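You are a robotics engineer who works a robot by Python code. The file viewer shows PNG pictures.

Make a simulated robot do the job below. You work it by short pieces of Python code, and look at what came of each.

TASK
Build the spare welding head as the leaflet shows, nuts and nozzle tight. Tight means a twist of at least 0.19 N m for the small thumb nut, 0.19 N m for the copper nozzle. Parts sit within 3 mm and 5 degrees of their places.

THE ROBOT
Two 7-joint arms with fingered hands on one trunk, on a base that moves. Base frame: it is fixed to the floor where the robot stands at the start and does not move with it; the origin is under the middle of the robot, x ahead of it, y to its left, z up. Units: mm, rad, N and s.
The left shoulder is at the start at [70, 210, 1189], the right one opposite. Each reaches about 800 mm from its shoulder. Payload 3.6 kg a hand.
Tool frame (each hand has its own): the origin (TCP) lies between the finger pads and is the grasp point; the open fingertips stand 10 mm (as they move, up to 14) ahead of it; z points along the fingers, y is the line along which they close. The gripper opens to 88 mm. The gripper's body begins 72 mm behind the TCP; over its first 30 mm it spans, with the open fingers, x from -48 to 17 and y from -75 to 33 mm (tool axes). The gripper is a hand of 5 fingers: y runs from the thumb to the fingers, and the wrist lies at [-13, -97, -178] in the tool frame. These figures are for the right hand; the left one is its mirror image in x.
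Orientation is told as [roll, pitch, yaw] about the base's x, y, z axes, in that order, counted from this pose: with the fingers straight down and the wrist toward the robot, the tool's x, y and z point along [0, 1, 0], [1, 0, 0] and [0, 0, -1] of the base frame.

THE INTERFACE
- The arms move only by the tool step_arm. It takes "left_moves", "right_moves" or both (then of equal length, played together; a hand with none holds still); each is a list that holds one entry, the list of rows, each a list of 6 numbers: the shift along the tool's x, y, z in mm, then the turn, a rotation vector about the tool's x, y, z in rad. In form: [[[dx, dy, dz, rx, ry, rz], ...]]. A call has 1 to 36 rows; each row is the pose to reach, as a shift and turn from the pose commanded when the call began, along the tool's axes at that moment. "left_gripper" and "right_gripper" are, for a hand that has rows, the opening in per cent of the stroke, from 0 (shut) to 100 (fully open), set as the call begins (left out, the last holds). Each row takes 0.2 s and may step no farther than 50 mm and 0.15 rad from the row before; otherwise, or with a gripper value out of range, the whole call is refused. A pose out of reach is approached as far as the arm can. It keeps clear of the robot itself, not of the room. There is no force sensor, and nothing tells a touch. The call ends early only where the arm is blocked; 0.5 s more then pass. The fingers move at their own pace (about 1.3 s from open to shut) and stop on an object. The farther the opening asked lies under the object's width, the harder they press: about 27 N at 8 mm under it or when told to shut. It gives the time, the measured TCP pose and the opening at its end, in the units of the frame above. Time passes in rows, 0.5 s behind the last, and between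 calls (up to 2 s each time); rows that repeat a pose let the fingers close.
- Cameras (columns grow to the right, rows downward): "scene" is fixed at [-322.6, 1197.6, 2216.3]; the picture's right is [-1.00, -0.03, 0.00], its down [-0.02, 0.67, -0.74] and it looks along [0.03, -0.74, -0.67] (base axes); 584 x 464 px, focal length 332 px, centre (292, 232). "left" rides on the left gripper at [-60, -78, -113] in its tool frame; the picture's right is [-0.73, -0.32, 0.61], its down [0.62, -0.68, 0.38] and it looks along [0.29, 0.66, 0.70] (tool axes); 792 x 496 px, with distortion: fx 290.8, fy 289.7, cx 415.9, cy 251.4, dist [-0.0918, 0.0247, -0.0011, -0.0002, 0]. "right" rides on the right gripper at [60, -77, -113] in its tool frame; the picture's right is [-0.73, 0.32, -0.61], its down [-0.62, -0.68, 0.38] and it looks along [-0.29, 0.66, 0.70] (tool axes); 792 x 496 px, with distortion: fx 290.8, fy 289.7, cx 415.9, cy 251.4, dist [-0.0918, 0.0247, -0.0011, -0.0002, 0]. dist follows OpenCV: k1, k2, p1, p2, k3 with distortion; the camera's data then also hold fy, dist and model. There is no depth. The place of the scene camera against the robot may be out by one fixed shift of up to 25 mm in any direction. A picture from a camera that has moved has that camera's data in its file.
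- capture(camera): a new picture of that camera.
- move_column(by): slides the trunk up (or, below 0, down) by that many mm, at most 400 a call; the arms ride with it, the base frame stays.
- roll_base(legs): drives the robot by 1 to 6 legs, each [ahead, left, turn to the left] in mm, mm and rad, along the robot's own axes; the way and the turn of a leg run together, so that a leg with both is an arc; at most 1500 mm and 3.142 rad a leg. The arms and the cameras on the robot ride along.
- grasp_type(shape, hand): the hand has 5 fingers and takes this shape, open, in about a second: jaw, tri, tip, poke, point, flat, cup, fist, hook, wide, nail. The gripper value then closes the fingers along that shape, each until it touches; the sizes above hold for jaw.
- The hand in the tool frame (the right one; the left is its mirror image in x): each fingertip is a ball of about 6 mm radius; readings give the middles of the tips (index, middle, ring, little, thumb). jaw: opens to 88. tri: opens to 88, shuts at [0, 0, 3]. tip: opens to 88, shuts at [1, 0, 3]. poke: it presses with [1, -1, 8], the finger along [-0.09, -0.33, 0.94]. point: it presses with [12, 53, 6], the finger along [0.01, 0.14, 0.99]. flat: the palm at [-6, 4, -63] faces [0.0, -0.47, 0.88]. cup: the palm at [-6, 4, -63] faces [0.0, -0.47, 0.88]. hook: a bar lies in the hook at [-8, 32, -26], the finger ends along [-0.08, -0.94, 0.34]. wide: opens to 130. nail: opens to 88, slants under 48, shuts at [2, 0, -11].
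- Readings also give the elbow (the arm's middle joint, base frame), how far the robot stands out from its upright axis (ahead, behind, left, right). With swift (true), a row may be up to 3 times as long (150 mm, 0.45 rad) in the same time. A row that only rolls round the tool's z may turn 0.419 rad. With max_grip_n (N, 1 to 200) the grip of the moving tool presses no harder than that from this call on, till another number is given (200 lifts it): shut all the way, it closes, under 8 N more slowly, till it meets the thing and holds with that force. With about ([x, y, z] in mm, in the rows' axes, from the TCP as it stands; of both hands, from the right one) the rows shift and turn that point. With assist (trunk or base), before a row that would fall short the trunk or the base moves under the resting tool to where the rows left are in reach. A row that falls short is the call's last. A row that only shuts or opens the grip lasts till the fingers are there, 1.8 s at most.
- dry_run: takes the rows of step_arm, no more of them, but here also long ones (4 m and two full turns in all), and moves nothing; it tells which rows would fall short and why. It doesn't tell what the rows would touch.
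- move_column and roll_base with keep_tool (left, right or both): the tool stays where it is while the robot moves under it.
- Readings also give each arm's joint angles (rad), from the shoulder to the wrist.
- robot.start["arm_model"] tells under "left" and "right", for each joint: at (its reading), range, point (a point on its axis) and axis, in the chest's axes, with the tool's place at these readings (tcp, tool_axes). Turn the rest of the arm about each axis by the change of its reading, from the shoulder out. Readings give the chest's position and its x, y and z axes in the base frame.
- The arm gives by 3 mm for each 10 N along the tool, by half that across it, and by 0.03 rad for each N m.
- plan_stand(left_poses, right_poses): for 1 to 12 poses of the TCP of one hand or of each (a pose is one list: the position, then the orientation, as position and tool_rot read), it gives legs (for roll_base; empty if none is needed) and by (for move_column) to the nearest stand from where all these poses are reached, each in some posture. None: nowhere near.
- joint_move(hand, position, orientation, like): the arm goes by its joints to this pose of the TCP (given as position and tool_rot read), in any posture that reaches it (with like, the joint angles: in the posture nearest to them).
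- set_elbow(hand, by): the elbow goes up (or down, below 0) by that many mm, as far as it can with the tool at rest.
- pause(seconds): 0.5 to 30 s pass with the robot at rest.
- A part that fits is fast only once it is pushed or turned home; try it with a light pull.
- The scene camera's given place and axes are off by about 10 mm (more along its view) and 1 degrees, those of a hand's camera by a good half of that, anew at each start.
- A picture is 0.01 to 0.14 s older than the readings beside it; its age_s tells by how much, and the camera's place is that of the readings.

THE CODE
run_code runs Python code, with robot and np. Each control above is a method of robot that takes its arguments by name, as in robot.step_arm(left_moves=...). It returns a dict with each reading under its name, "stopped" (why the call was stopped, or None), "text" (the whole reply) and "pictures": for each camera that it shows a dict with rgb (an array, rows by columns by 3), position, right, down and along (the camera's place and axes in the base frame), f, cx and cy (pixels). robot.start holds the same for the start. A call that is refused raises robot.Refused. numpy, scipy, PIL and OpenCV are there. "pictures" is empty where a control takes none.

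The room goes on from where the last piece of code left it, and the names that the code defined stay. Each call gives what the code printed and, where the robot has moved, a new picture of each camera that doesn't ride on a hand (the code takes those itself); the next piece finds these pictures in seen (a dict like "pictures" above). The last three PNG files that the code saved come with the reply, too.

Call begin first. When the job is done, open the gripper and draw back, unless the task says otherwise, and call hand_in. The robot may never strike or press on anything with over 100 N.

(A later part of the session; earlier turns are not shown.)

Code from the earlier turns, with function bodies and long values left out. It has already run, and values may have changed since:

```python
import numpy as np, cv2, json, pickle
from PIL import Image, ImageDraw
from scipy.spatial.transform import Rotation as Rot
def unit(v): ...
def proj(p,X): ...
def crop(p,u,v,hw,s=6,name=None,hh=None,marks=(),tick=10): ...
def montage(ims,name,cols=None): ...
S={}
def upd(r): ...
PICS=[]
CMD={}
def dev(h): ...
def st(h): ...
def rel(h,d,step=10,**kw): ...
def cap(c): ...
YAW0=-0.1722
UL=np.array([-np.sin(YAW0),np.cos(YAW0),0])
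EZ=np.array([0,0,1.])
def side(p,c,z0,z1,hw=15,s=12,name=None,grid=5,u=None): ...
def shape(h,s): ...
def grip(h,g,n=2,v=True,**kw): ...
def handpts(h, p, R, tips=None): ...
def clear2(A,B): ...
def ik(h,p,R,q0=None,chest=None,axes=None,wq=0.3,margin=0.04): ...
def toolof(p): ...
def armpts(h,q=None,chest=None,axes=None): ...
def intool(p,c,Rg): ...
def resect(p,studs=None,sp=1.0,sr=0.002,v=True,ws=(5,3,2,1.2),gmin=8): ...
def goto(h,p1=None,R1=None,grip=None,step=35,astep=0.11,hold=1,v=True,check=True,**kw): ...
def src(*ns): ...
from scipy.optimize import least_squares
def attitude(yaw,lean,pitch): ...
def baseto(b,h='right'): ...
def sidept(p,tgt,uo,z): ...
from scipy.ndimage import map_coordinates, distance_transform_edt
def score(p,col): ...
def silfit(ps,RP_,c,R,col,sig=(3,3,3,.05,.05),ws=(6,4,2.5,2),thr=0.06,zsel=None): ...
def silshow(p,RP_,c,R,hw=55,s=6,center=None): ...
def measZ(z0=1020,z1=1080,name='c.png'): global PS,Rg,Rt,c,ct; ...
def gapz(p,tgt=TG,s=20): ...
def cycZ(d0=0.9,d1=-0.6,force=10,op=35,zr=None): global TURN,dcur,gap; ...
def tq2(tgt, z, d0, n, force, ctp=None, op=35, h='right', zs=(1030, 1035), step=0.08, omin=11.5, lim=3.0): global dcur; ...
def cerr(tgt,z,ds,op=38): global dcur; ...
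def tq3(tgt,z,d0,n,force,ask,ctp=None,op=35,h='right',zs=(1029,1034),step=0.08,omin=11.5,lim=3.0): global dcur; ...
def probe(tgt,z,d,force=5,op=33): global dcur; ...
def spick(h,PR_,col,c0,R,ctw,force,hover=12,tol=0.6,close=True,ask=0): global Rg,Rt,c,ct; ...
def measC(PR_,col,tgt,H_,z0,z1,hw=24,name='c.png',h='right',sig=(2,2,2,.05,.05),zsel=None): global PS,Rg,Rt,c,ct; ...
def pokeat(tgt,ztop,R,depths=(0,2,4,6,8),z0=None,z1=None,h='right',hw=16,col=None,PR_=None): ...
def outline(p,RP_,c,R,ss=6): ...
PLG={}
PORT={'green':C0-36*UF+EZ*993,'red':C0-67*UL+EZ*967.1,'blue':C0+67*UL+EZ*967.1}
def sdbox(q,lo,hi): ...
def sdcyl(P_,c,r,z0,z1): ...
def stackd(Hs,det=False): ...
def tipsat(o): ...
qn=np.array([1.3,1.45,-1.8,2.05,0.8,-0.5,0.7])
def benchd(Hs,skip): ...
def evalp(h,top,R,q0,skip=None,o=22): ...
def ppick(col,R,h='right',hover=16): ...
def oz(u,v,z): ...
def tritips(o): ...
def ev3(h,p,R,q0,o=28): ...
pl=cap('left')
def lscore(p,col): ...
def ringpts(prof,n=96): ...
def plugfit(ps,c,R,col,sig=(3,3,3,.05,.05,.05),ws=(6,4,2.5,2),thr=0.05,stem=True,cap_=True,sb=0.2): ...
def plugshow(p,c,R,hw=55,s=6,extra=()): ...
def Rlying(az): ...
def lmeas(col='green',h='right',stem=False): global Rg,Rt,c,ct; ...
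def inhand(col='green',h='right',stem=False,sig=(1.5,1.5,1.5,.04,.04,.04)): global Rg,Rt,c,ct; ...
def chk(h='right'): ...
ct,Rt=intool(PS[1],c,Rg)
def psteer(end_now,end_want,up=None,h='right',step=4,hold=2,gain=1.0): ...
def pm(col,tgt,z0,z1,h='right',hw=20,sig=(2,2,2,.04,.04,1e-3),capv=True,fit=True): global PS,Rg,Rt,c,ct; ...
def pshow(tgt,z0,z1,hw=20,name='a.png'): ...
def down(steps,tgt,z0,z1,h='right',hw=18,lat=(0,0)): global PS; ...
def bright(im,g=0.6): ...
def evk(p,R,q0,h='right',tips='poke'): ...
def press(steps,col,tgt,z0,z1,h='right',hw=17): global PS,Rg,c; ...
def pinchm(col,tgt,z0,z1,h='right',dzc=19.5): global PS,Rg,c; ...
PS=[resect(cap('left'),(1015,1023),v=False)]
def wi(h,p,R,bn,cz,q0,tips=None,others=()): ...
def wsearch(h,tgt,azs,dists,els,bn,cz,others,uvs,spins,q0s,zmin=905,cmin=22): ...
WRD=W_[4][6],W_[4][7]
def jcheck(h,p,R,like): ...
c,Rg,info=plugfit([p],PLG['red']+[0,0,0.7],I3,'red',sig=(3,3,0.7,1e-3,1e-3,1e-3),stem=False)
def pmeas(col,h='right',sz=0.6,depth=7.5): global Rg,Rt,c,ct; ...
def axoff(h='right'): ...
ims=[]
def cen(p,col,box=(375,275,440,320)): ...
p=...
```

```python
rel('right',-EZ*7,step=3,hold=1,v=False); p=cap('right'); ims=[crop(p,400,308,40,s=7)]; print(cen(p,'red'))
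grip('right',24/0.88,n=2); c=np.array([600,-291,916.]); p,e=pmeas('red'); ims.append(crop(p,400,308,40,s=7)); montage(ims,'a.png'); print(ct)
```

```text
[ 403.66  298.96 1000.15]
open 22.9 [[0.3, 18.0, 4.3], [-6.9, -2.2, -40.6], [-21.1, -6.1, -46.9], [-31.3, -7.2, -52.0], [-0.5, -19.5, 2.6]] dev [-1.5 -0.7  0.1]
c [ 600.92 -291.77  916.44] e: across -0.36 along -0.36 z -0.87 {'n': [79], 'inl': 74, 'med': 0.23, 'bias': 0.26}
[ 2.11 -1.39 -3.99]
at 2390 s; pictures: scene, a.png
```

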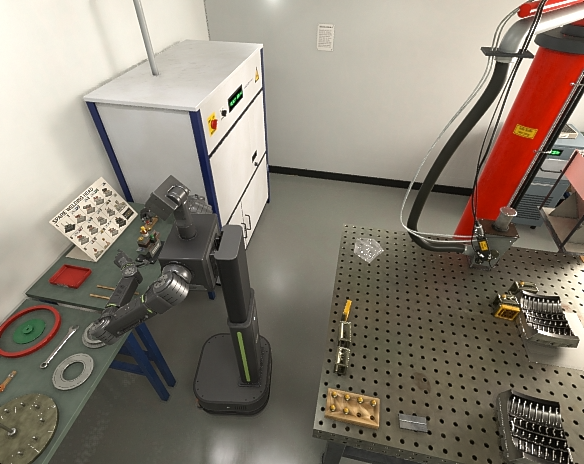

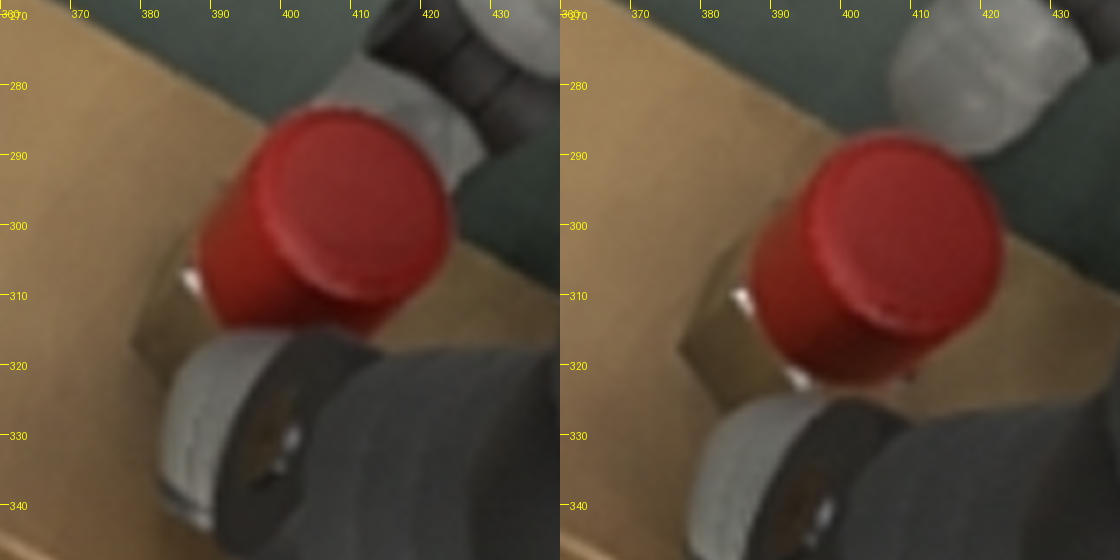

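```python
q0=np.array(S['right_joint angles'])
for lean in (0.22,0.3,0.38):
    R=attitude(YAW0,lean,0)
    for o in (10,20):
        p=PORT['red']+EZ*(24-7.5)-R@[0,0,2.6]; Hs=handpts('right',p,R,tips=tritips(o)); print(lean,o,stackd(Hs,True),end=' | ')
    print(ev3('right',PLG['red']-EZ*4,R,q0))
rel('right',EZ*45,step=10,hold=0,v=False); shape('right','tri'); RRD=attitude(YAW0,0.3,0)
goto('right',np.array([600.5,-291.3,935.]),RRD,grip=28/0.88,step=10,hold=3); print(S['right_fingertips'])
PC=np.array([0.0,-1.2,2.8]); c=np.array([600,-291,916.])
p,e=pmeas('red'); rel('right',e+EZ*14,step=8,hold=2,v=False); p,e=pmeas('red')
if np.linalg.norm(e[:2])>0.8: rel('right',np.r_[e[:2],-2],step=3,hold=1,v=False); p,e=pmeas('red')
rel('right',e*[0.7,0.7,1],step=4,hold=2,v=False); p,e=pmeas('red')
if np.linalg.norm(e)>0.8: rel('right',e*0.8,step=3,hold=2,v=False); p,e=pmeas('red')
print(st('right')); montage([plugshow(p,c,Rg,hw=55,s=6)],'a.png')
```

```text
0.22 10 (np.float64(1.1), 'block', 0) | 0.22 20 (np.float64(1.1), 'block', 0) | {'e': 0.0, 'q': [0.51, 1.0, -0.35, 0.93, 1.43, -0.86, -0.29], 'st': (np.float64(91.2), 'silver', 34), 'blk': -7, 'arm': 127, 'leaf': 87, 'cab': 134, 'zA': 987}
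0.3 10 (np.float64(1.2), 'block', 0) | 0.3 20 (np.float64(1.2), 'block', 0) | {'e': 0.0, 'q': [0.54, 0.97, -0.32, 0.84, 1.51, -0.91, -0.38], 'st': (np.float64(100.3), 'silver', 34), 'blk': -7, 'arm': 135, 'leaf': 87, 'cab': 121, 'zA': 983}
0.38 10 (np.float64(1.4), 'block', 0) | 0.38 20 (np.float64(1.4), 'block', 0) | {'e': 0.0, 'q': [0.58, 0.94, -0.28, 0.73, 1.57, -0.97, -0.46], 'st': (np.float64(109.3), 'silver', 34), 'blk': -7, 'arm': 142, 'leaf': 86, 'cab': 108, 'zA': 979}
t=2394 r p=[600.2, -290.3, 935.5] r=[0.3, -0.001, -0.17] dev=[-0.3, 1.0, 0.5] [0, -1, 2] open=27.3 q=[0.5, 1.03, -0.3, 0.94, 1.51, -0.93, -0.3] cab=266
[[7.1, 20.5, 3.0], [-7.2, 20.2, 3.1], [-20.5, -4.5, -46.0], [-31.3, -7.2, -52.0], [0.2, -20.2, 1.5]]
c [ 600.39 -290.6   916.05] e: across 1.04 along 2.17 z -23.5 {'n': [49], 'inl': 45, 'med': 0.2, 'bias': 0.02}
c [ 599.46 -290.89  916.01] e: across -0.46 along -0.45 z -13.51 {'n': [62], 'inl': 59, 'med': 0.1, 'bias': -0.02}
c [ 599.86 -290.48  916.13] e: across -1.01 along -0.17 z 0.07 {'n': [78], 'inl': 74, 'med': 0.21, 'bias': 0.02}
c [ 600.32 -291.39  916.24] e: across -0.2 along -0.37 z -0.27 {'n': [81], 'inl': 78, 'med': 0.16, 'bias': 0.11}
t=2397 r p=[602.3, -292.4, 912.2] r=[0.3, -0.001, -0.17] dev=[0.1, -0.9, 0.1] [0, -1, 2] open=27.5 q=[0.52, 0.97, -0.3, 0.85, 1.5, -0.92, -0.38] cab=278
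at 2397 s; pictures: scene, a.png
```

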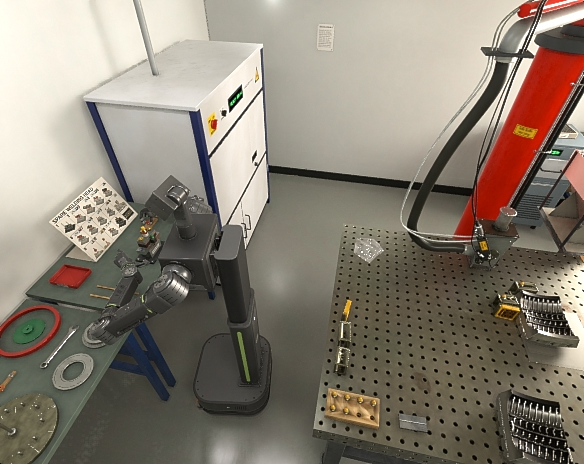

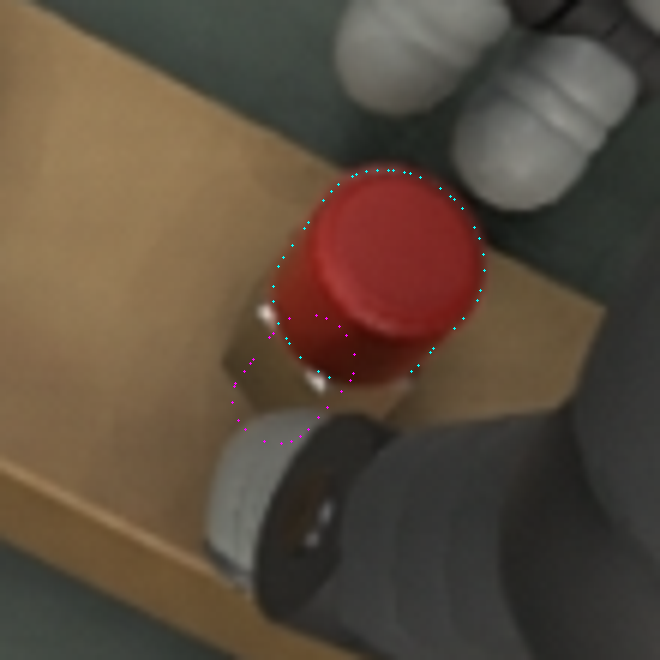

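```python
grip('right',3/0.88,n=4,max_grip_n=4); p=cap('right'); ims=[crop(p,405,305,42,s=7)]; print(cen(p,'red'))
rel('right',EZ*5,step=2,hold=1,v=False); p=cap('right'); ims.append(crop(p,405,305,42,s=7)); print(cen(p,'red'),S['right_opening'],np.array(S['right_fingertips'])[[0,1,4]].tolist())
for k in range(2):
    upd(robot.pause(seconds=2)); p=cap('right'); print(cen(p,'red'),S['right_opening'],np.array(S['right_fingertips'])[[0,1,4]].tolist())
ims.append(crop(p,405,305,42,s=7)); montage(ims,'a.png',cols=3)
```

```text
open 8.8 [[8.9, 8.6, 3.2], [-7.1, 7.9, 1.8], [-21.7, -4.9, -51.7], [-31.2, -5.6, -56.7], [-0.8, -12.6, 3.2]] dev [-0.2 -1.   0.2]
[405.99 297.77 907.24]
[406.31 297.64 902.93] 8.5 [[8.0, 10.4, 4.6], [-7.1, 7.9, 1.8], [0.2, -12.0, 2.2]]
[406.44 297.57 894.44] 8.5 [[8.0, 10.4, 4.6], [-7.1, 7.9, 1.8], [0.2, -12.0, 2.2]]
[406.37 297.57 897.22] 8.5 [[8.0, 10.4, 4.6], [-7.1, 7.9, 1.8], [0.2, -12.0, 2.2]]
at 2404 s; pictures: scene, a.png
```

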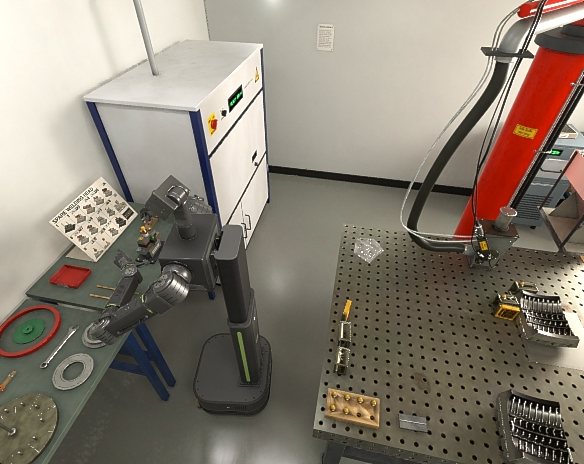

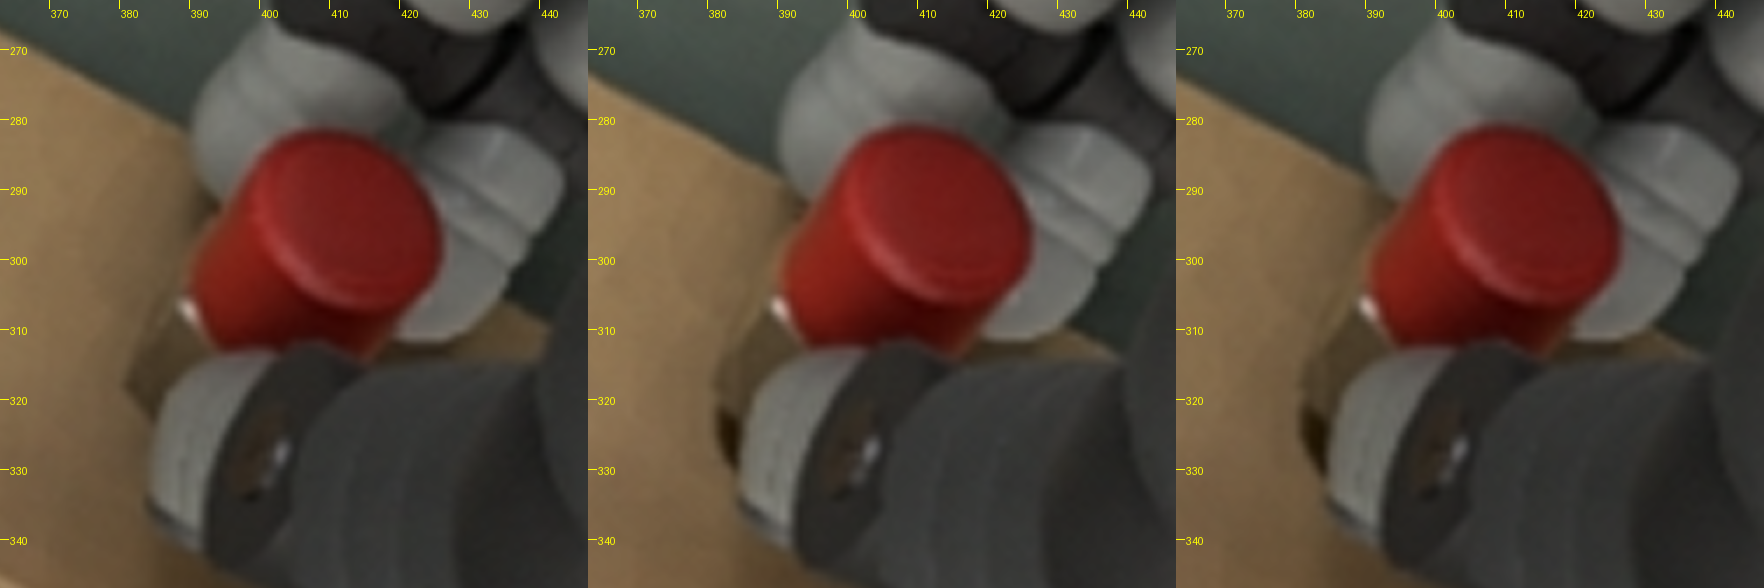

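```python
def pathclr(h,p1,R1,n=10,tips=None):
    P0,R0=CMD[h]; rv=Rot.from_matrix(R0.T@R1).as_rotvec(); o='left' if h=='right' else 'right'; Ho=handpts(o,*CMD[o]); Ao=armpts(o,np.array(S[o+'_joint angles'])); out=[]
    for s in np.linspace(0,1,n):
        H=handpts(h,P0+(np.array(p1)-P0)*s,R0@Rot.from_rotvec(rv*s).as_matrix(),tips=tips); out.append([stackd(H),min(clear2(H,Ho),clear2(H,Ao)),(H[0][:,2]-H[1]).min()])
    return np.array(out).min(0).round(1)
mid=np.array([450,90,1060.]); print(pathclr('left',mid,WRD[1]))
goto('left',mid,WRD[1],step=25,hold=0); print(pathclr('left',*WRD))
goto('left',WRD[0],WRD[1],step=25,hold=1)
pl=resect(cap('left'),(1015,1023),v=True); p=cap('right'); print(cen(p,'red'))
montage([Image.fromarray(pl['rgb']),side(pl,PORT['red'],955,1000,hw=24,s=11)],'a.png')
```

```text
[109.5 191.2 967.7]
t=2406 l p=[450.0, 90.7, 1058.8] r=[-0.375, -1.214, 0.09] dev=[0.0, 0.7, -1.2] [-3, -1, 0] open=37.0 q=[0.46, -0.02, -1.56, 1.75, 1.75, 1.38, -1.57]
[ 93.5 112.5 965.2]
Traceback (most recent call last):
  File "code394", line 8, in <module>
    goto('left',WRD[0],WRD[1],step=25,hold=1)
    ~~~~^^^^^^^^^^^^^^^^^^^^^^^^^^^^^^^^^^^^^
  File "code81", line 10, in goto
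    if 'every row is in reach' not in t: raise Stop(t.split('\n')[0])
                                         ^^^^^^^^^^^^^^^^^^^^^^^^^^^^
Stop: left hand would fall short: row 2, 3, 4 (row 2: the arm would meet the robot's body; short by 11.0 mm and 0.0 rad; no clear posture reaches the last pose from here; it does with the base -71.0 mm ahead and -71.0 to the left; it does with the tool turned by [-0.175, -0.017, -0.489] rad about the base axes; with assist the robot looks for a place from which the rows are in reach)
at 2406 s; pictures: scene
```

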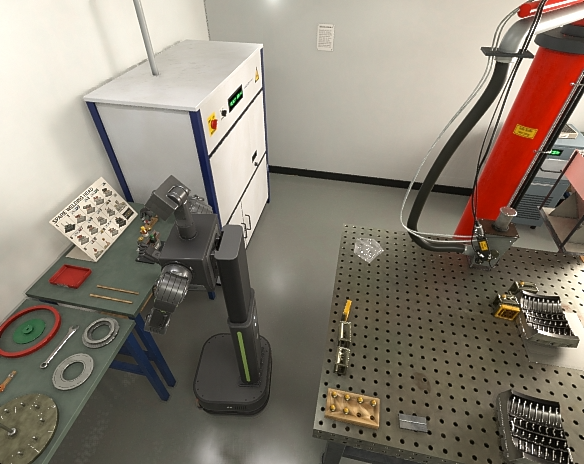

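```python
pR=PORT['red']+EZ*30
for bn in ((58,266,-0.3),(58,266,-0.45),(20,240,-0.3),(-13,195,0),(20,266,-0.3),(0,230,-0.2)):
    d,HR_,AR_=wi('right',pR,RRD,bn,1273,qn,tritips(10)); l=wi('left',WRD[0],WRD[1],bn,1273,np.array(S['left_joint angles']),others=(HR_,AR_))[0]
    print(bn,'R',d,'\n     L',l)
print(S['robot x, y, heading'],S['stands out']); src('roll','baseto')
```

```text
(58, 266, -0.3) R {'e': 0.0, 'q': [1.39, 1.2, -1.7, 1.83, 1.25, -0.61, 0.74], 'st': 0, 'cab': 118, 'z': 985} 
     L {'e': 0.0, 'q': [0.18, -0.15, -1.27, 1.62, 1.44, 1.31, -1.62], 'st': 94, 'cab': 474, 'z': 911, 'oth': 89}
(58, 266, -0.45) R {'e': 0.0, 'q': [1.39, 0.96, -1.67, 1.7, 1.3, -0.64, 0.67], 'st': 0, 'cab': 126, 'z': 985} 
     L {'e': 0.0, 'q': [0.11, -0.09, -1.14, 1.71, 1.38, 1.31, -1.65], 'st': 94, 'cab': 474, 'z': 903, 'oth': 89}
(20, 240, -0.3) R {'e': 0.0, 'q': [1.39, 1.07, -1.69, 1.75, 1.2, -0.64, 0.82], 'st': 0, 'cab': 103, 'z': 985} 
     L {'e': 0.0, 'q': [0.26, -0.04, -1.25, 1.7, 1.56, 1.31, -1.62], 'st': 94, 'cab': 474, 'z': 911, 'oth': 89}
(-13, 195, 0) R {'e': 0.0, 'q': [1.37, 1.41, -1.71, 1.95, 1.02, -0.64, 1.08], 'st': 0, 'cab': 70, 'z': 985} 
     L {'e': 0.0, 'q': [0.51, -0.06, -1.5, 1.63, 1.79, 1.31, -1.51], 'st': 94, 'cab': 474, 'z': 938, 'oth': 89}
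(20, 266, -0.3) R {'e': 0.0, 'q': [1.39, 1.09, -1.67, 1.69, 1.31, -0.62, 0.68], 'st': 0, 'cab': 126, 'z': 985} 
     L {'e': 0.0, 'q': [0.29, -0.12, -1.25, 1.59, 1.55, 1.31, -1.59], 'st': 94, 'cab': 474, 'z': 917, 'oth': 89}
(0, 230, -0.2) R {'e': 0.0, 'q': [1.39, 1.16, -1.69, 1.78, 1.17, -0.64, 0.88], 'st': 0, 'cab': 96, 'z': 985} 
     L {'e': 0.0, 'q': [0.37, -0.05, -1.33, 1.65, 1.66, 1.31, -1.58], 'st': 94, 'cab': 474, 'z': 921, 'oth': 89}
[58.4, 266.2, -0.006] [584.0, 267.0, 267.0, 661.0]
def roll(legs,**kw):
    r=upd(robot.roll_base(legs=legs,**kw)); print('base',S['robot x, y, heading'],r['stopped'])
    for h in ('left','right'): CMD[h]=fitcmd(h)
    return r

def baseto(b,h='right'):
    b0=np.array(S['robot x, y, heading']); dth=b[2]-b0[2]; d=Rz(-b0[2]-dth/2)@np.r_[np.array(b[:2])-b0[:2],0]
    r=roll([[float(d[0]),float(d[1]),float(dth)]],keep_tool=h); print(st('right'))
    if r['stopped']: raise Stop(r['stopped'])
at 2406 s; pictures: none, as the robot has not moved
```

```python
BN=(20,245,-0.3); hov=np.array([480,-200,1005.])
print(wi('right',hov,RRD,BN,1273,qn,tritips(10))[0], wi('left',*CMD['left'],BN,1273,np.array(S['left_joint angles']))[0])
p=cap('right'); print(cen(p,'red'))
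rel('right',EZ*14,step=3,hold=1,v=False); p=cap('right'); print(cen(p,'red'),S['right_opening']); ims=[crop(p,405,305,42,s=7)]
upd(robot.pause(seconds=1.5)); p=cap('right'); print(cen(p,'red'),S['right_opening']); ims.append(crop(p,405,305,42,s=7)); montage(ims,'a.png')
```

```text
{'e': 0.0, 'q': [1.37, 1.15, -1.63, 1.64, 1.46, -0.63, 0.48], 'st': 47, 'cab': 97, 'z': 993} {'e': 0.0, 'q': [0.29, 0.23, -1.22, 1.94, 1.67, 1.31, -1.61], 'st': 121, 'cab': 561, 'z': 914}
[406.68 297.33 917.07]
[406.29 298.19 860.03] 7.8
[406.61 298.3  843.35] 6.9
at 2409 s; pictures: scene, a.png
```

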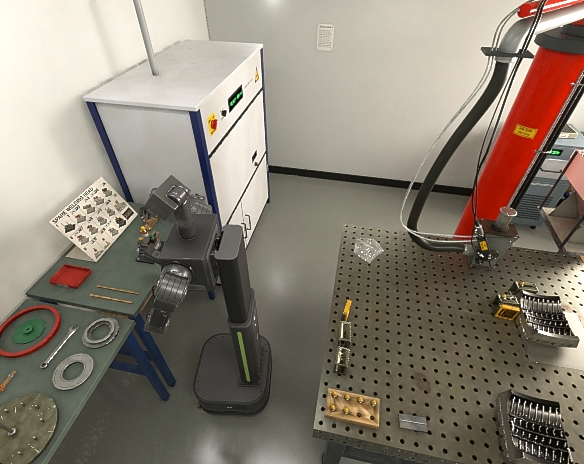

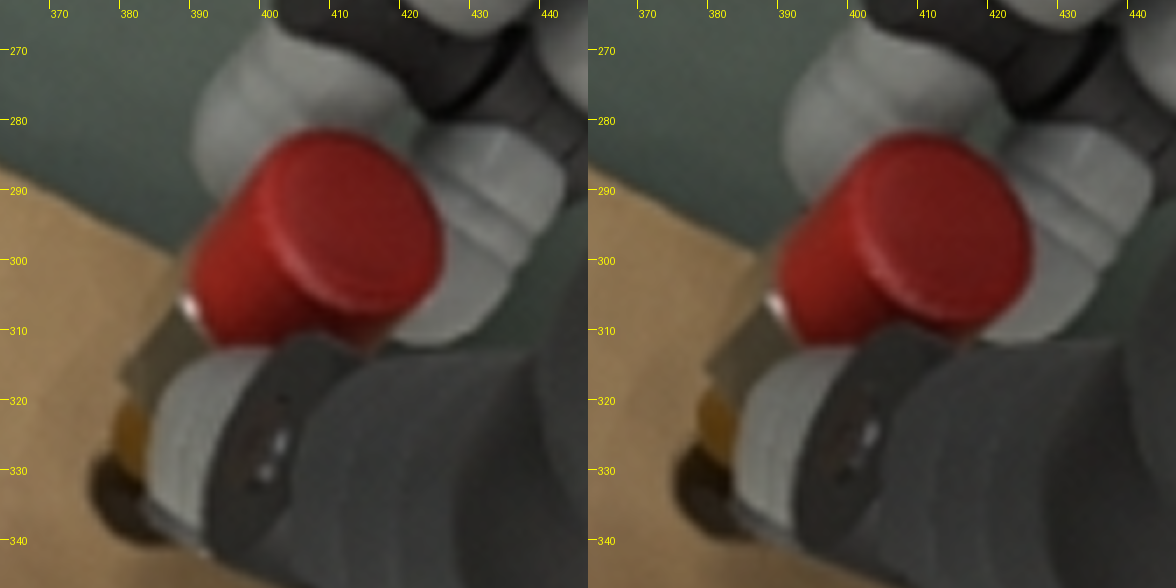

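```python
def tipsrep(h='right'): return S[h+'_opening'],np.array(S[h+'_fingertips'])[[0,1,4]].tolist()
print(tipsrep())
goto('right',CMD['right'][0]+np.array([-15,5,28.]),RRD,step=20,hold=0,max_grip_n=2.5,v=False)
p=cap('right'); print(cen(p,'red'),tipsrep()); ims=[crop(p,405,305,42,s=7)]
goto('right',np.array([510,-225,995.]),RRD,step=35,hold=0); chk()
p=cap('right'); print(cen(p,'red'),tipsrep()); ims.append(crop(p,405,305,42,s=7)); montage(ims,'a.png')
```

```text
(6.9, [[7.7, 9.4, 2.5], [-6.9, 7.7, 3.0], [0.2, -12.1, 2.6]])
[407.36 298.08 864.37] (8.7, [[6.8, 10.2, 3.0], [-8.5, 8.2, 2.4], [-0.8, -11.8, 2.8]])
t=2412 r p=[511.5, -225.0, 996.0] r=[0.304, 0.001, -0.169] dev=[1.5, 0.0, 1.0] [4, 0, 3] open=8.6 q=[-0.06, 1.79, -0.52, 1.7, 2.17, -0.3, -0.08] cab=207
  arm-stack 121 cab 137
[409.6  296.82 813.6 ] (8.6, [[6.8, 10.2, 3.0], [-6.6, 9.1, 1.9], [-0.8, -11.8, 2.8]])
at 2412 s; pictures: scene, a.png
```

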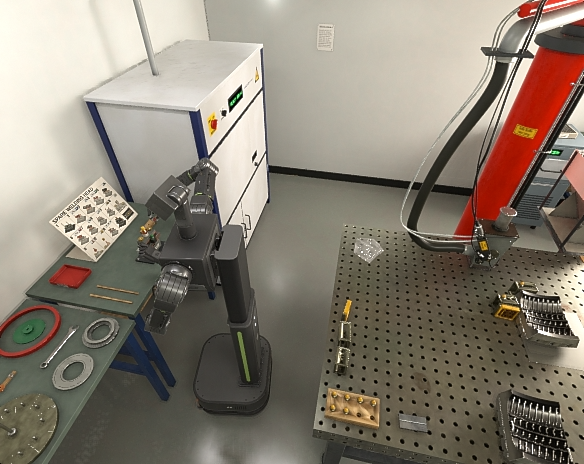

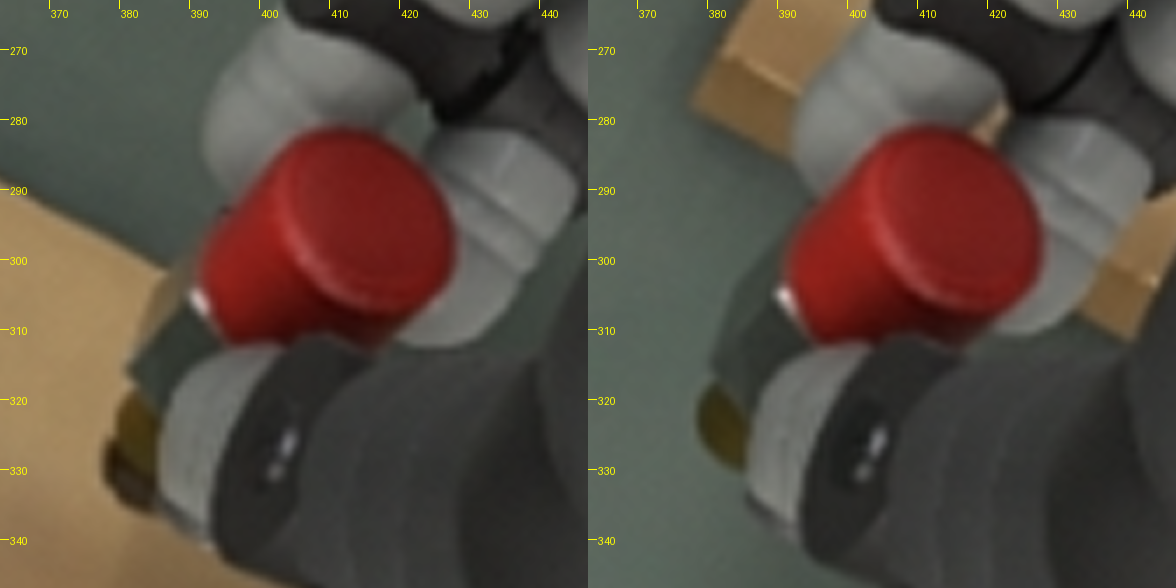

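```python
baseto(np.array([20,248,-0.3]),'right'); chk(); p=cap('right'); print(cen(p,'red'),tipsrep()); print(st('left'),pathclr('left',*WRD))
goto('left',WRD[0],WRD[1],step=35,hold=1)
pl=resect(cap('left'),(1015,1023),v=True); p=cap('right'); print(cen(p,'red'))
montage([Image.fromarray(pl['rgb']),side(pl,PORT['red'],955,1000,hw=24,s=11),crop(p,405,305,42,s=5)],'a.png',cols=3)
```

```text
base [24.9, 250.4, -0.303] None
left cmd-meas [ 0.36  0.76 -0.51] [-3.03  3.34  2.71] rms 0.45545408804346094
right cmd-meas [0.18 0.68 0.8 ] [-2.35 -2.43 -1.14] rms 0.48003777103034534
t=2416 r p=[508.6, -226.9, 993.8] r=[0.3, -0.001, -0.171] dev=[-0.2, -0.7, -0.8] [2, 2, 1] open=7.3 q=[-1.15, 2.33, 0.47, 1.43, 2.74, -0.24, -0.35] cab=216
  arm-stack 123 cab 146
[409.07 297.79 802.4 ] (7.3, [[7.1, 10.6, 4.4], [-6.6, 9.1, 1.9], [0.1, -12.3, 2.8]])
t=2416 l p=[342.2, -34.8, 1059.6] r=[-0.374, -1.216, -0.21] dev=[-0.4, -0.8, 0.5] [3, -3, -3] open=37.0 q=[0.46, -0.02, -1.56, 1.76, 1.75, 1.38, -1.57] [ 93.5 155.8 965.2]
t=2417 l p=[412.5, 7.6, 1057.7] r=[-0.367, -1.211, 0.079] dev=[-1.7, -0.2, 0.3] [-1, 2, -4] open=37.0 q=[0.35, -0.04, -1.33, 1.69, 1.63, 1.4, -1.62]
 resect left [1.29 0.69 1.21] [-4.6  -4.96  1.66] {'n': 428, 'inl': 233, 'med': 0.45, 'bias': 0.41}
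[409.08 297.78 801.44]
at 2417 s; pictures: scene
```

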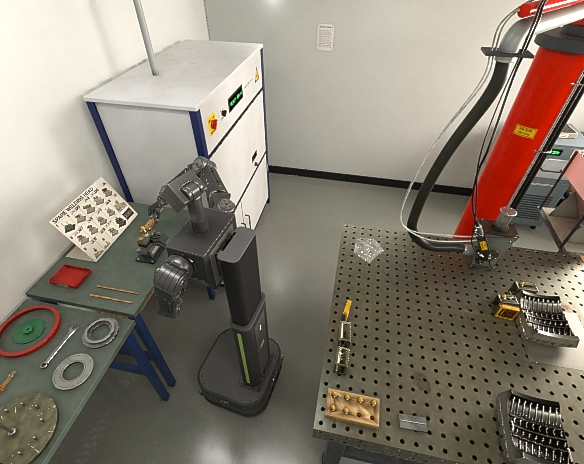

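```python
montage([Image.fromarray(pl['rgb']),side(pl,PORT['red'],955,1000,hw=24,s=11)],'a.png')
q0=np.array(S['right_joint angles'])
for z in (45,30,18):
  for R in (RRD,attitude(YAW0,0.2,0)):
    q,e=ik('right',PORT['red']+EZ*z,R,q0=q0,margin=0.0); print(z,np.round(q,2),round(e,1))
P0,R0=CMD['right']; rows=[]
for s in np.linspace(0.25,1,4): rows.append(list(R0.T@((PORT['red']+EZ*30-P0)*s))+[0,0,0])
print(robot.dry_run(right_moves=[[[float(x) for x in r] for r in rows]])['text'].split('\n')[0]); print(S['right_elbow'])
```

```text
45 [-1.09  2.29  0.57  1.75  1.41 -0.25  0.99] 0.0
45 [-1.03  2.38  0.48  1.78  1.15 -0.27  1.28] 0.0
30 [-1.01  2.5   0.29  1.73  2.85  0.04 -0.26] 0.0
30 [-0.98  2.57  0.23  1.76  2.86  0.09 -0.27] 7.3
18 [-1.05  2.49  0.31  1.72  2.84  0.05 -0.28] 0.0
18 [-1.15  2.34  0.57  1.75  1.03 -0.3   1.33] 0.0
every row is in reach
[165.8, -240.0, 1334.8]
at 2417 s; pictures: scene, a.png
```

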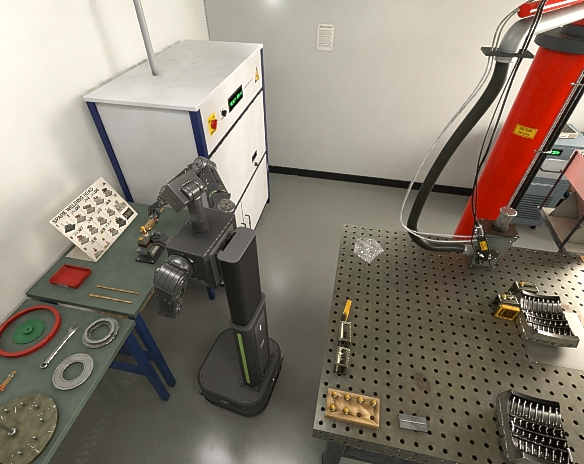

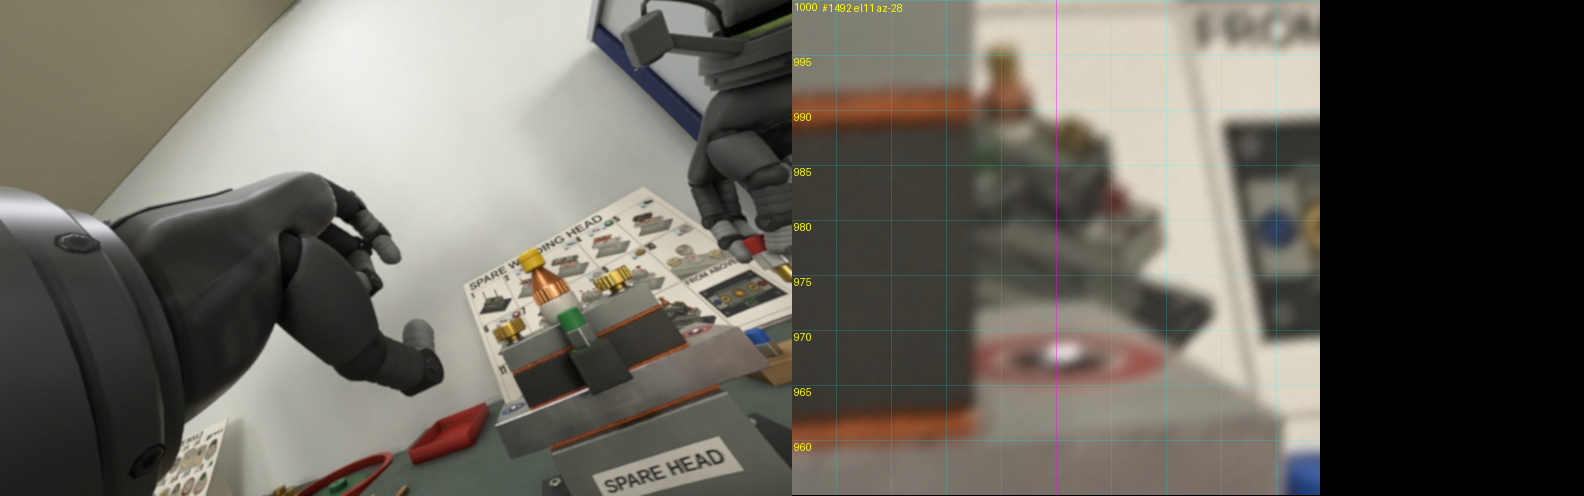

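```python
R_=PORT['red']
goto('right',R_-UL*10+EZ*(12+28+3),RRD,step=20,hold=2); chk()
STP=ringpts([(3.5,-35.3)]+[(4,z) for z in np.linspace(-34.8,-23.8,12)]); PLP=ringpts([(6.4,0),(7.15,-0.8)]+[(7.15,z) for z in np.linspace(-1.8,-11.8,10)])
def pm(col,tgt,z0,z1,h='right',hw=20,sig=(2,2,2,.04,.04,1e-3),capv=True,fit=True):
    global c,Rg,ct,Rt,PS
    o='left' if h=='right' else 'right'
    PS=[resect(cap(k),(1015,1023),v=False) for k in (o,h)]; t,Rr=toolof(PS[1])
    if fit:
        c,Rg,info=plugfit(PS,t+Rr@ct,Rr@Rt,col,sig=sig,cap_=capv); ct,Rt=intool(PS[1],c,Rg)
        print('top',c-tgt,'end',c-35.3*Rg[:,2]-tgt,'up',Rg[:2,2].round(3),'ct',ct,Rt[:,2].round(2),info)
    else: c,Rg=t+Rr@ct,Rr@Rt
    print('tool',t-tgt,'dev',dev(h)[0].round(1),tipsrep(h))
    s=min(15,680/(z1-z0)); montage([side(PS[0],tgt,z0,z1,hw=hw,s=s),plugshow(PS[0],c,Rg,hw=50,s=5.5),plugshow(PS[1],c,Rg,hw=50,s=5.5)],'a.png',cols=3)
ct=np.array([1.,0.3,-5.]); Rt=Rot.from_rotvec([0,0.2,0]).as_matrix().T@np.diag([1,-1,-1.]); print(Rt[:,2])
pm('red',R_,960,1020,hw=25,sig=(2,2,2,.1,.1,1e-3))
```

```text
t=2419 r p=[490.6, -151.7, 1012.2] r=[0.302, -0.001, -0.171] dev=[-0.1, -0.5, 2.1] [298, -30, -170] open=7.3 q=[-0.95, 2.48, 0.26, 1.74, 2.62, 0.0, -0.05] cab=246
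  arm-stack 94 cab 176
[ 0.2   0.   -0.98]
top [ -0.62 -10.43  52.26] end [-3.15 -5.8  17.36] up [ 0.07 -0.13] ct [ 2.26  1.31 -6.8 ] [ 0.18  0.09 -0.98] {'n': [32, 20, 68, 7], 'inl': 113, 'med': 0.2, 'bias': -0.51}
tool [ -1.93 -10.35  45.1 ] dev [-0.1 -0.5  2.1] (7.3, [[7.1, 10.6, 4.4], [-6.6, 9.1, 1.9], [0.1, -12.3, 2.8]])
at 2419 s; pictures: scene, a.png
```

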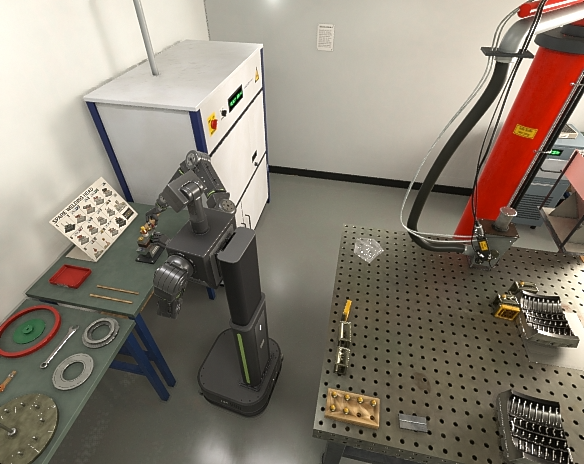

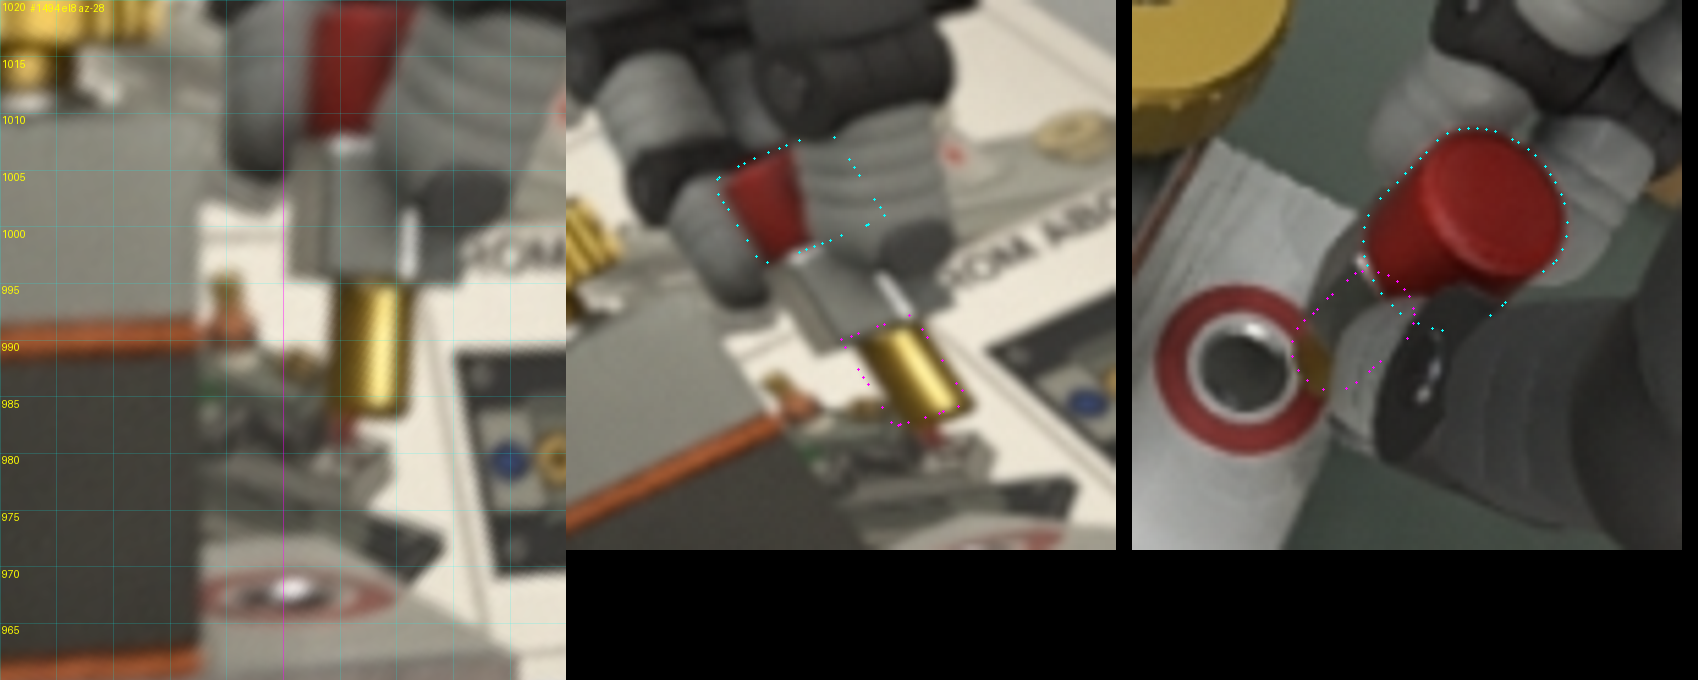

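```python
R0=np.array([[0,1,0],[1,0,0],[0,0,-1.]]); print(dev('right'), np.abs(attitude(YAW0,0.3,0)-RRD).max())
RP_t=PORT['red']
t,Rr=toolof(PS[1]); up=unit(np.array([0.076,-0.111,1])); endp=RP_t+[-3.83,-6.32,16.5]
c=endp+35.3*up; Rg=Rot.from_rotvec(np.cross(EZ,up)).as_matrix(); ct,Rt=intool(PS[1],c,Rg); print(ct,Rt[:,2])
psteer(endp,RP_t+EZ*5.5-UL*0.7,up=up,step=5); print(st('right')); chk()
pm('red',RP_t,960,1005,hw=20,sig=(1.5,1.5,1.5,.02,.02,1e-3))
```

```text
(array([-0.06, -0.51,  2.1 ]), array([ 0., -0.,  0.])) 0.0
[ 2.16  0.72 -6.02] [ 0.2   0.09 -0.97]
t=2421 r p=[492.0, -142.7, 1000.2] r=[0.207, -0.091, -0.168] dev=[-0.4, -0.1, 0.8] [2, 1, 0] open=7.3 q=[-0.96, 2.56, 0.21, 1.83, 2.87, 0.22, -0.3] cab=262
  arm-stack 79 cab 194
top [ 0.72 -0.5  40.77] end [-0.62  0.25  5.5 ] up [ 0.04 -0.02] ct [ 1.87  1.88 -6.11] [ 0.19  0.13 -0.97] {'n': [31, 16, 70, 14], 'inl': 118, 'med': 0.13, 'bias': -0.4}
tool [-0.67 -0.84 34.26] dev [-0.4 -0.1  0.8] (7.3, [[7.1, 10.6, 4.4], [-6.6, 9.1, 1.9], [0.1, -12.3, 2.8]])
at 2421 s; pictures: scene, a.png
```

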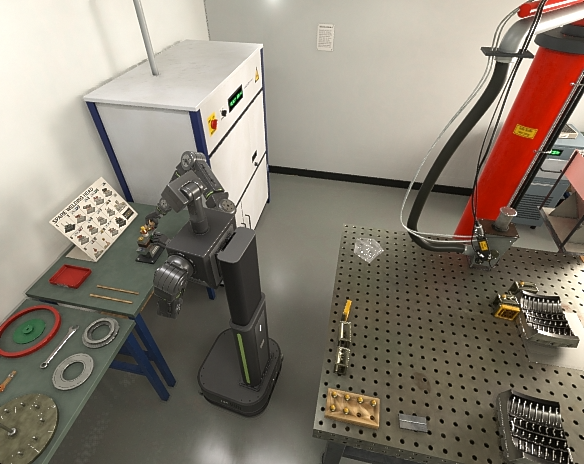

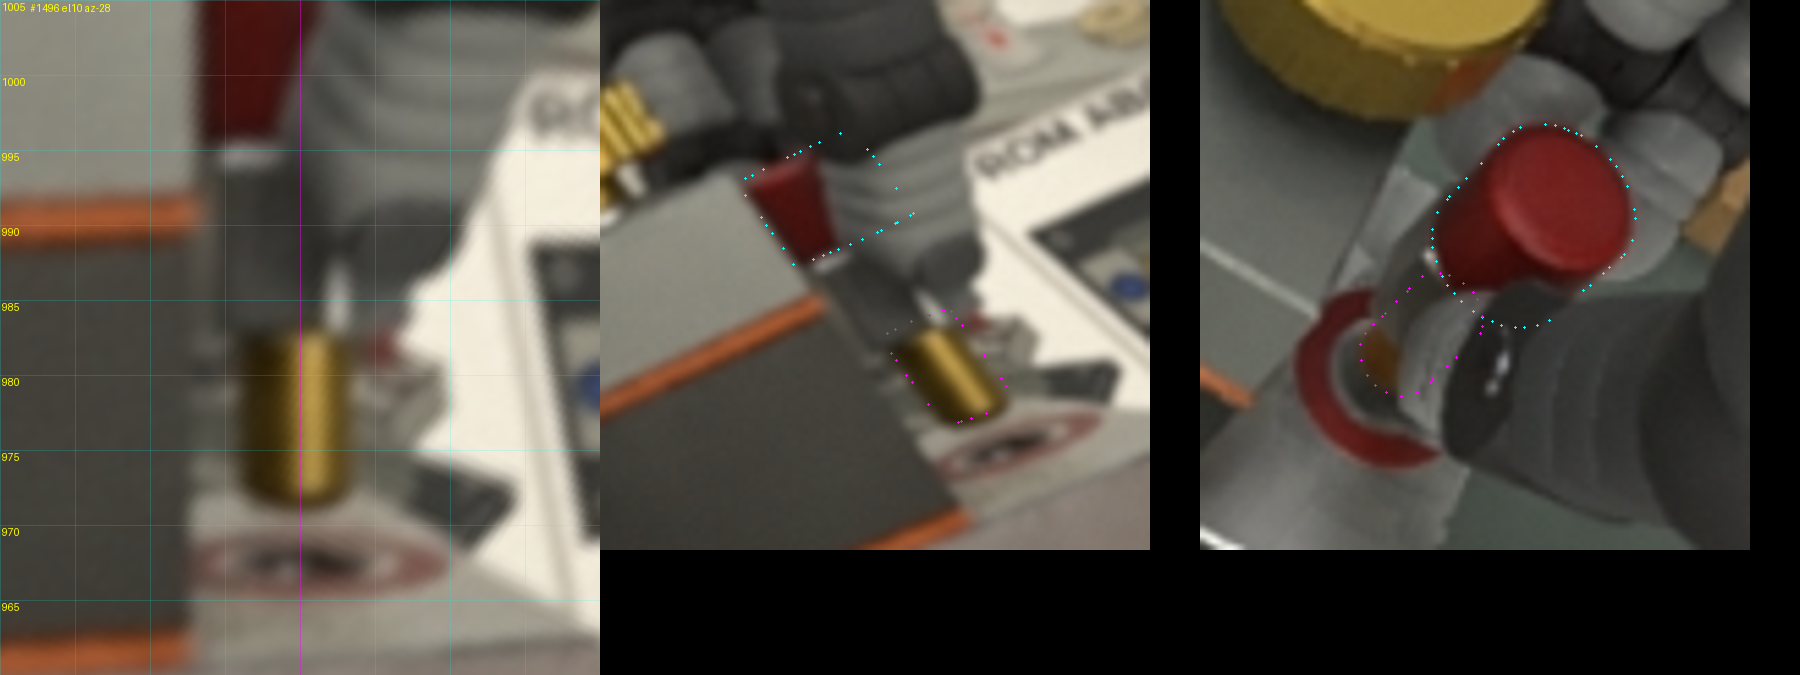

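```python
def ringfit(p,tgt,col,r=9.6,z=None):
    z=tgt[2]+0.4 if z is None else z; sc=lscore(p,col); a=np.linspace(0,2*np.pi,90,endpoint=False); cc=np.r_[tgt[:2],z]; x=np.zeros(3)
    for it in range(3):
        D=np.c_[np.cos(a),np.sin(a),0*a]; rr=np.arange(-2.0,2.01,0.1); X=cc+np.r_[x[:2],0]+D[:,None]*(r+x[2]+rr)[None,:,None]
        uv=proj(p,X.reshape(-1,3)).reshape(len(a),-1,2); v=map_coordinates(sc,[uv[...,1],uv[...,0]],order=1)
        g=v[:,:-10]-v[:,10:]; j=g.argmax(1); ok=(g.max(1)>0.06)&(j>0)&(j<g.shape[1]-1)&(v[:,-3:].mean(1)<0.05); e=rr[j+5]
        A=np.c_[D[ok,:2],np.ones(ok.sum())]; dx=least_squares(lambda y:np.r_[(A@y-e[ok])/0.2,(x[2]+y[2])/0.15],np.zeros(3),loss='soft_l1').x; x+=dx
    return x,int(ok.sum())
print(ringfit(PICS[-3] if False else resect(PICS[-3],(1015,1023),v=False),RP_t,'red'),PICS[-3]['cam'])
x,n=ringfit(PS[1],RP_t,'red'); print('right ring offset',x,n)
a=np.linspace(0,2*np.pi,60); circ=lambda cc,r:cc+np.c_[r*np.cos(a),r*np.sin(a),0*a]
e_=c-35.3*Rg[:,2]
montage([bright(plugshow(PS[1],c,Rg,hw=45,s=9,extra=[circ(RP_t+[0,0,.4],9.6),circ(np.r_[e_[:2],RP_t[2]],4)]),.7)],'a.png')
```

```text
(array([ 0.09, -0.49,  0.03]), 89) right
right ring offset [ 0.11 -0.93  0.16] 51
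at 2421 s; pictures: a.png
```

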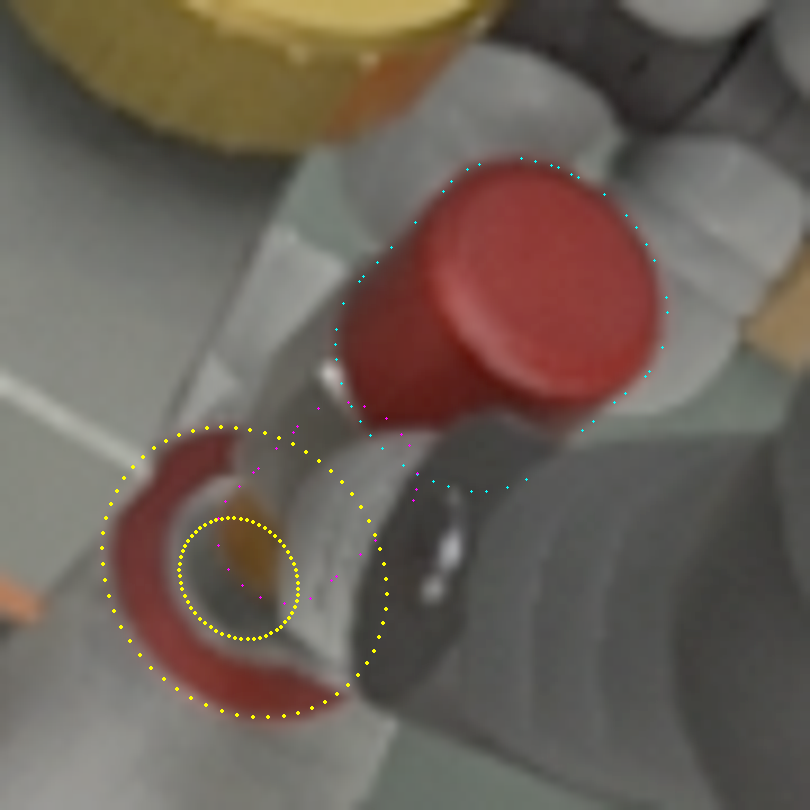

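```python
rel('right',np.array([0.25,-1.0,-3.3]),step=2,hold=2,v=False); print(st('right'))
pm('red',RP_t,960,1000,hw=18,sig=(1,1,1,.015,.015,1e-3)); print(ringfit(PS[1],RP_t,'red'))
```

```text
t=2422 r p=[492.8, -143.8, 996.8] r=[0.207, -0.091, -0.167] dev=[0.2, -0.2, 0.7] [2, 1, 1] open=7.3 q=[-0.97, 2.56, 0.22, 1.82, 2.86, 0.22, -0.3] cab=265
top [ 1.66 -1.19 37.3 ] end [ 0.46 -0.3   2.03] up [ 0.03 -0.03] ct [ 1.86  1.91 -6.14] [ 0.19  0.13 -0.97] {'n': [30, 14, 70, 15], 'inl': 121, 'med': 0.18, 'bias': -0.45}
tool [ 0.26 -1.51 30.76] dev [ 0.2 -0.2  0.7] (7.3, [[7.1, 10.6, 4.4], [-6.6, 9.1, 1.9], [0.1, -12.3, 2.8]])
(array([ 0.07, -0.92,  0.15]), 49)
at 2422 s; pictures: scene, a.png
```

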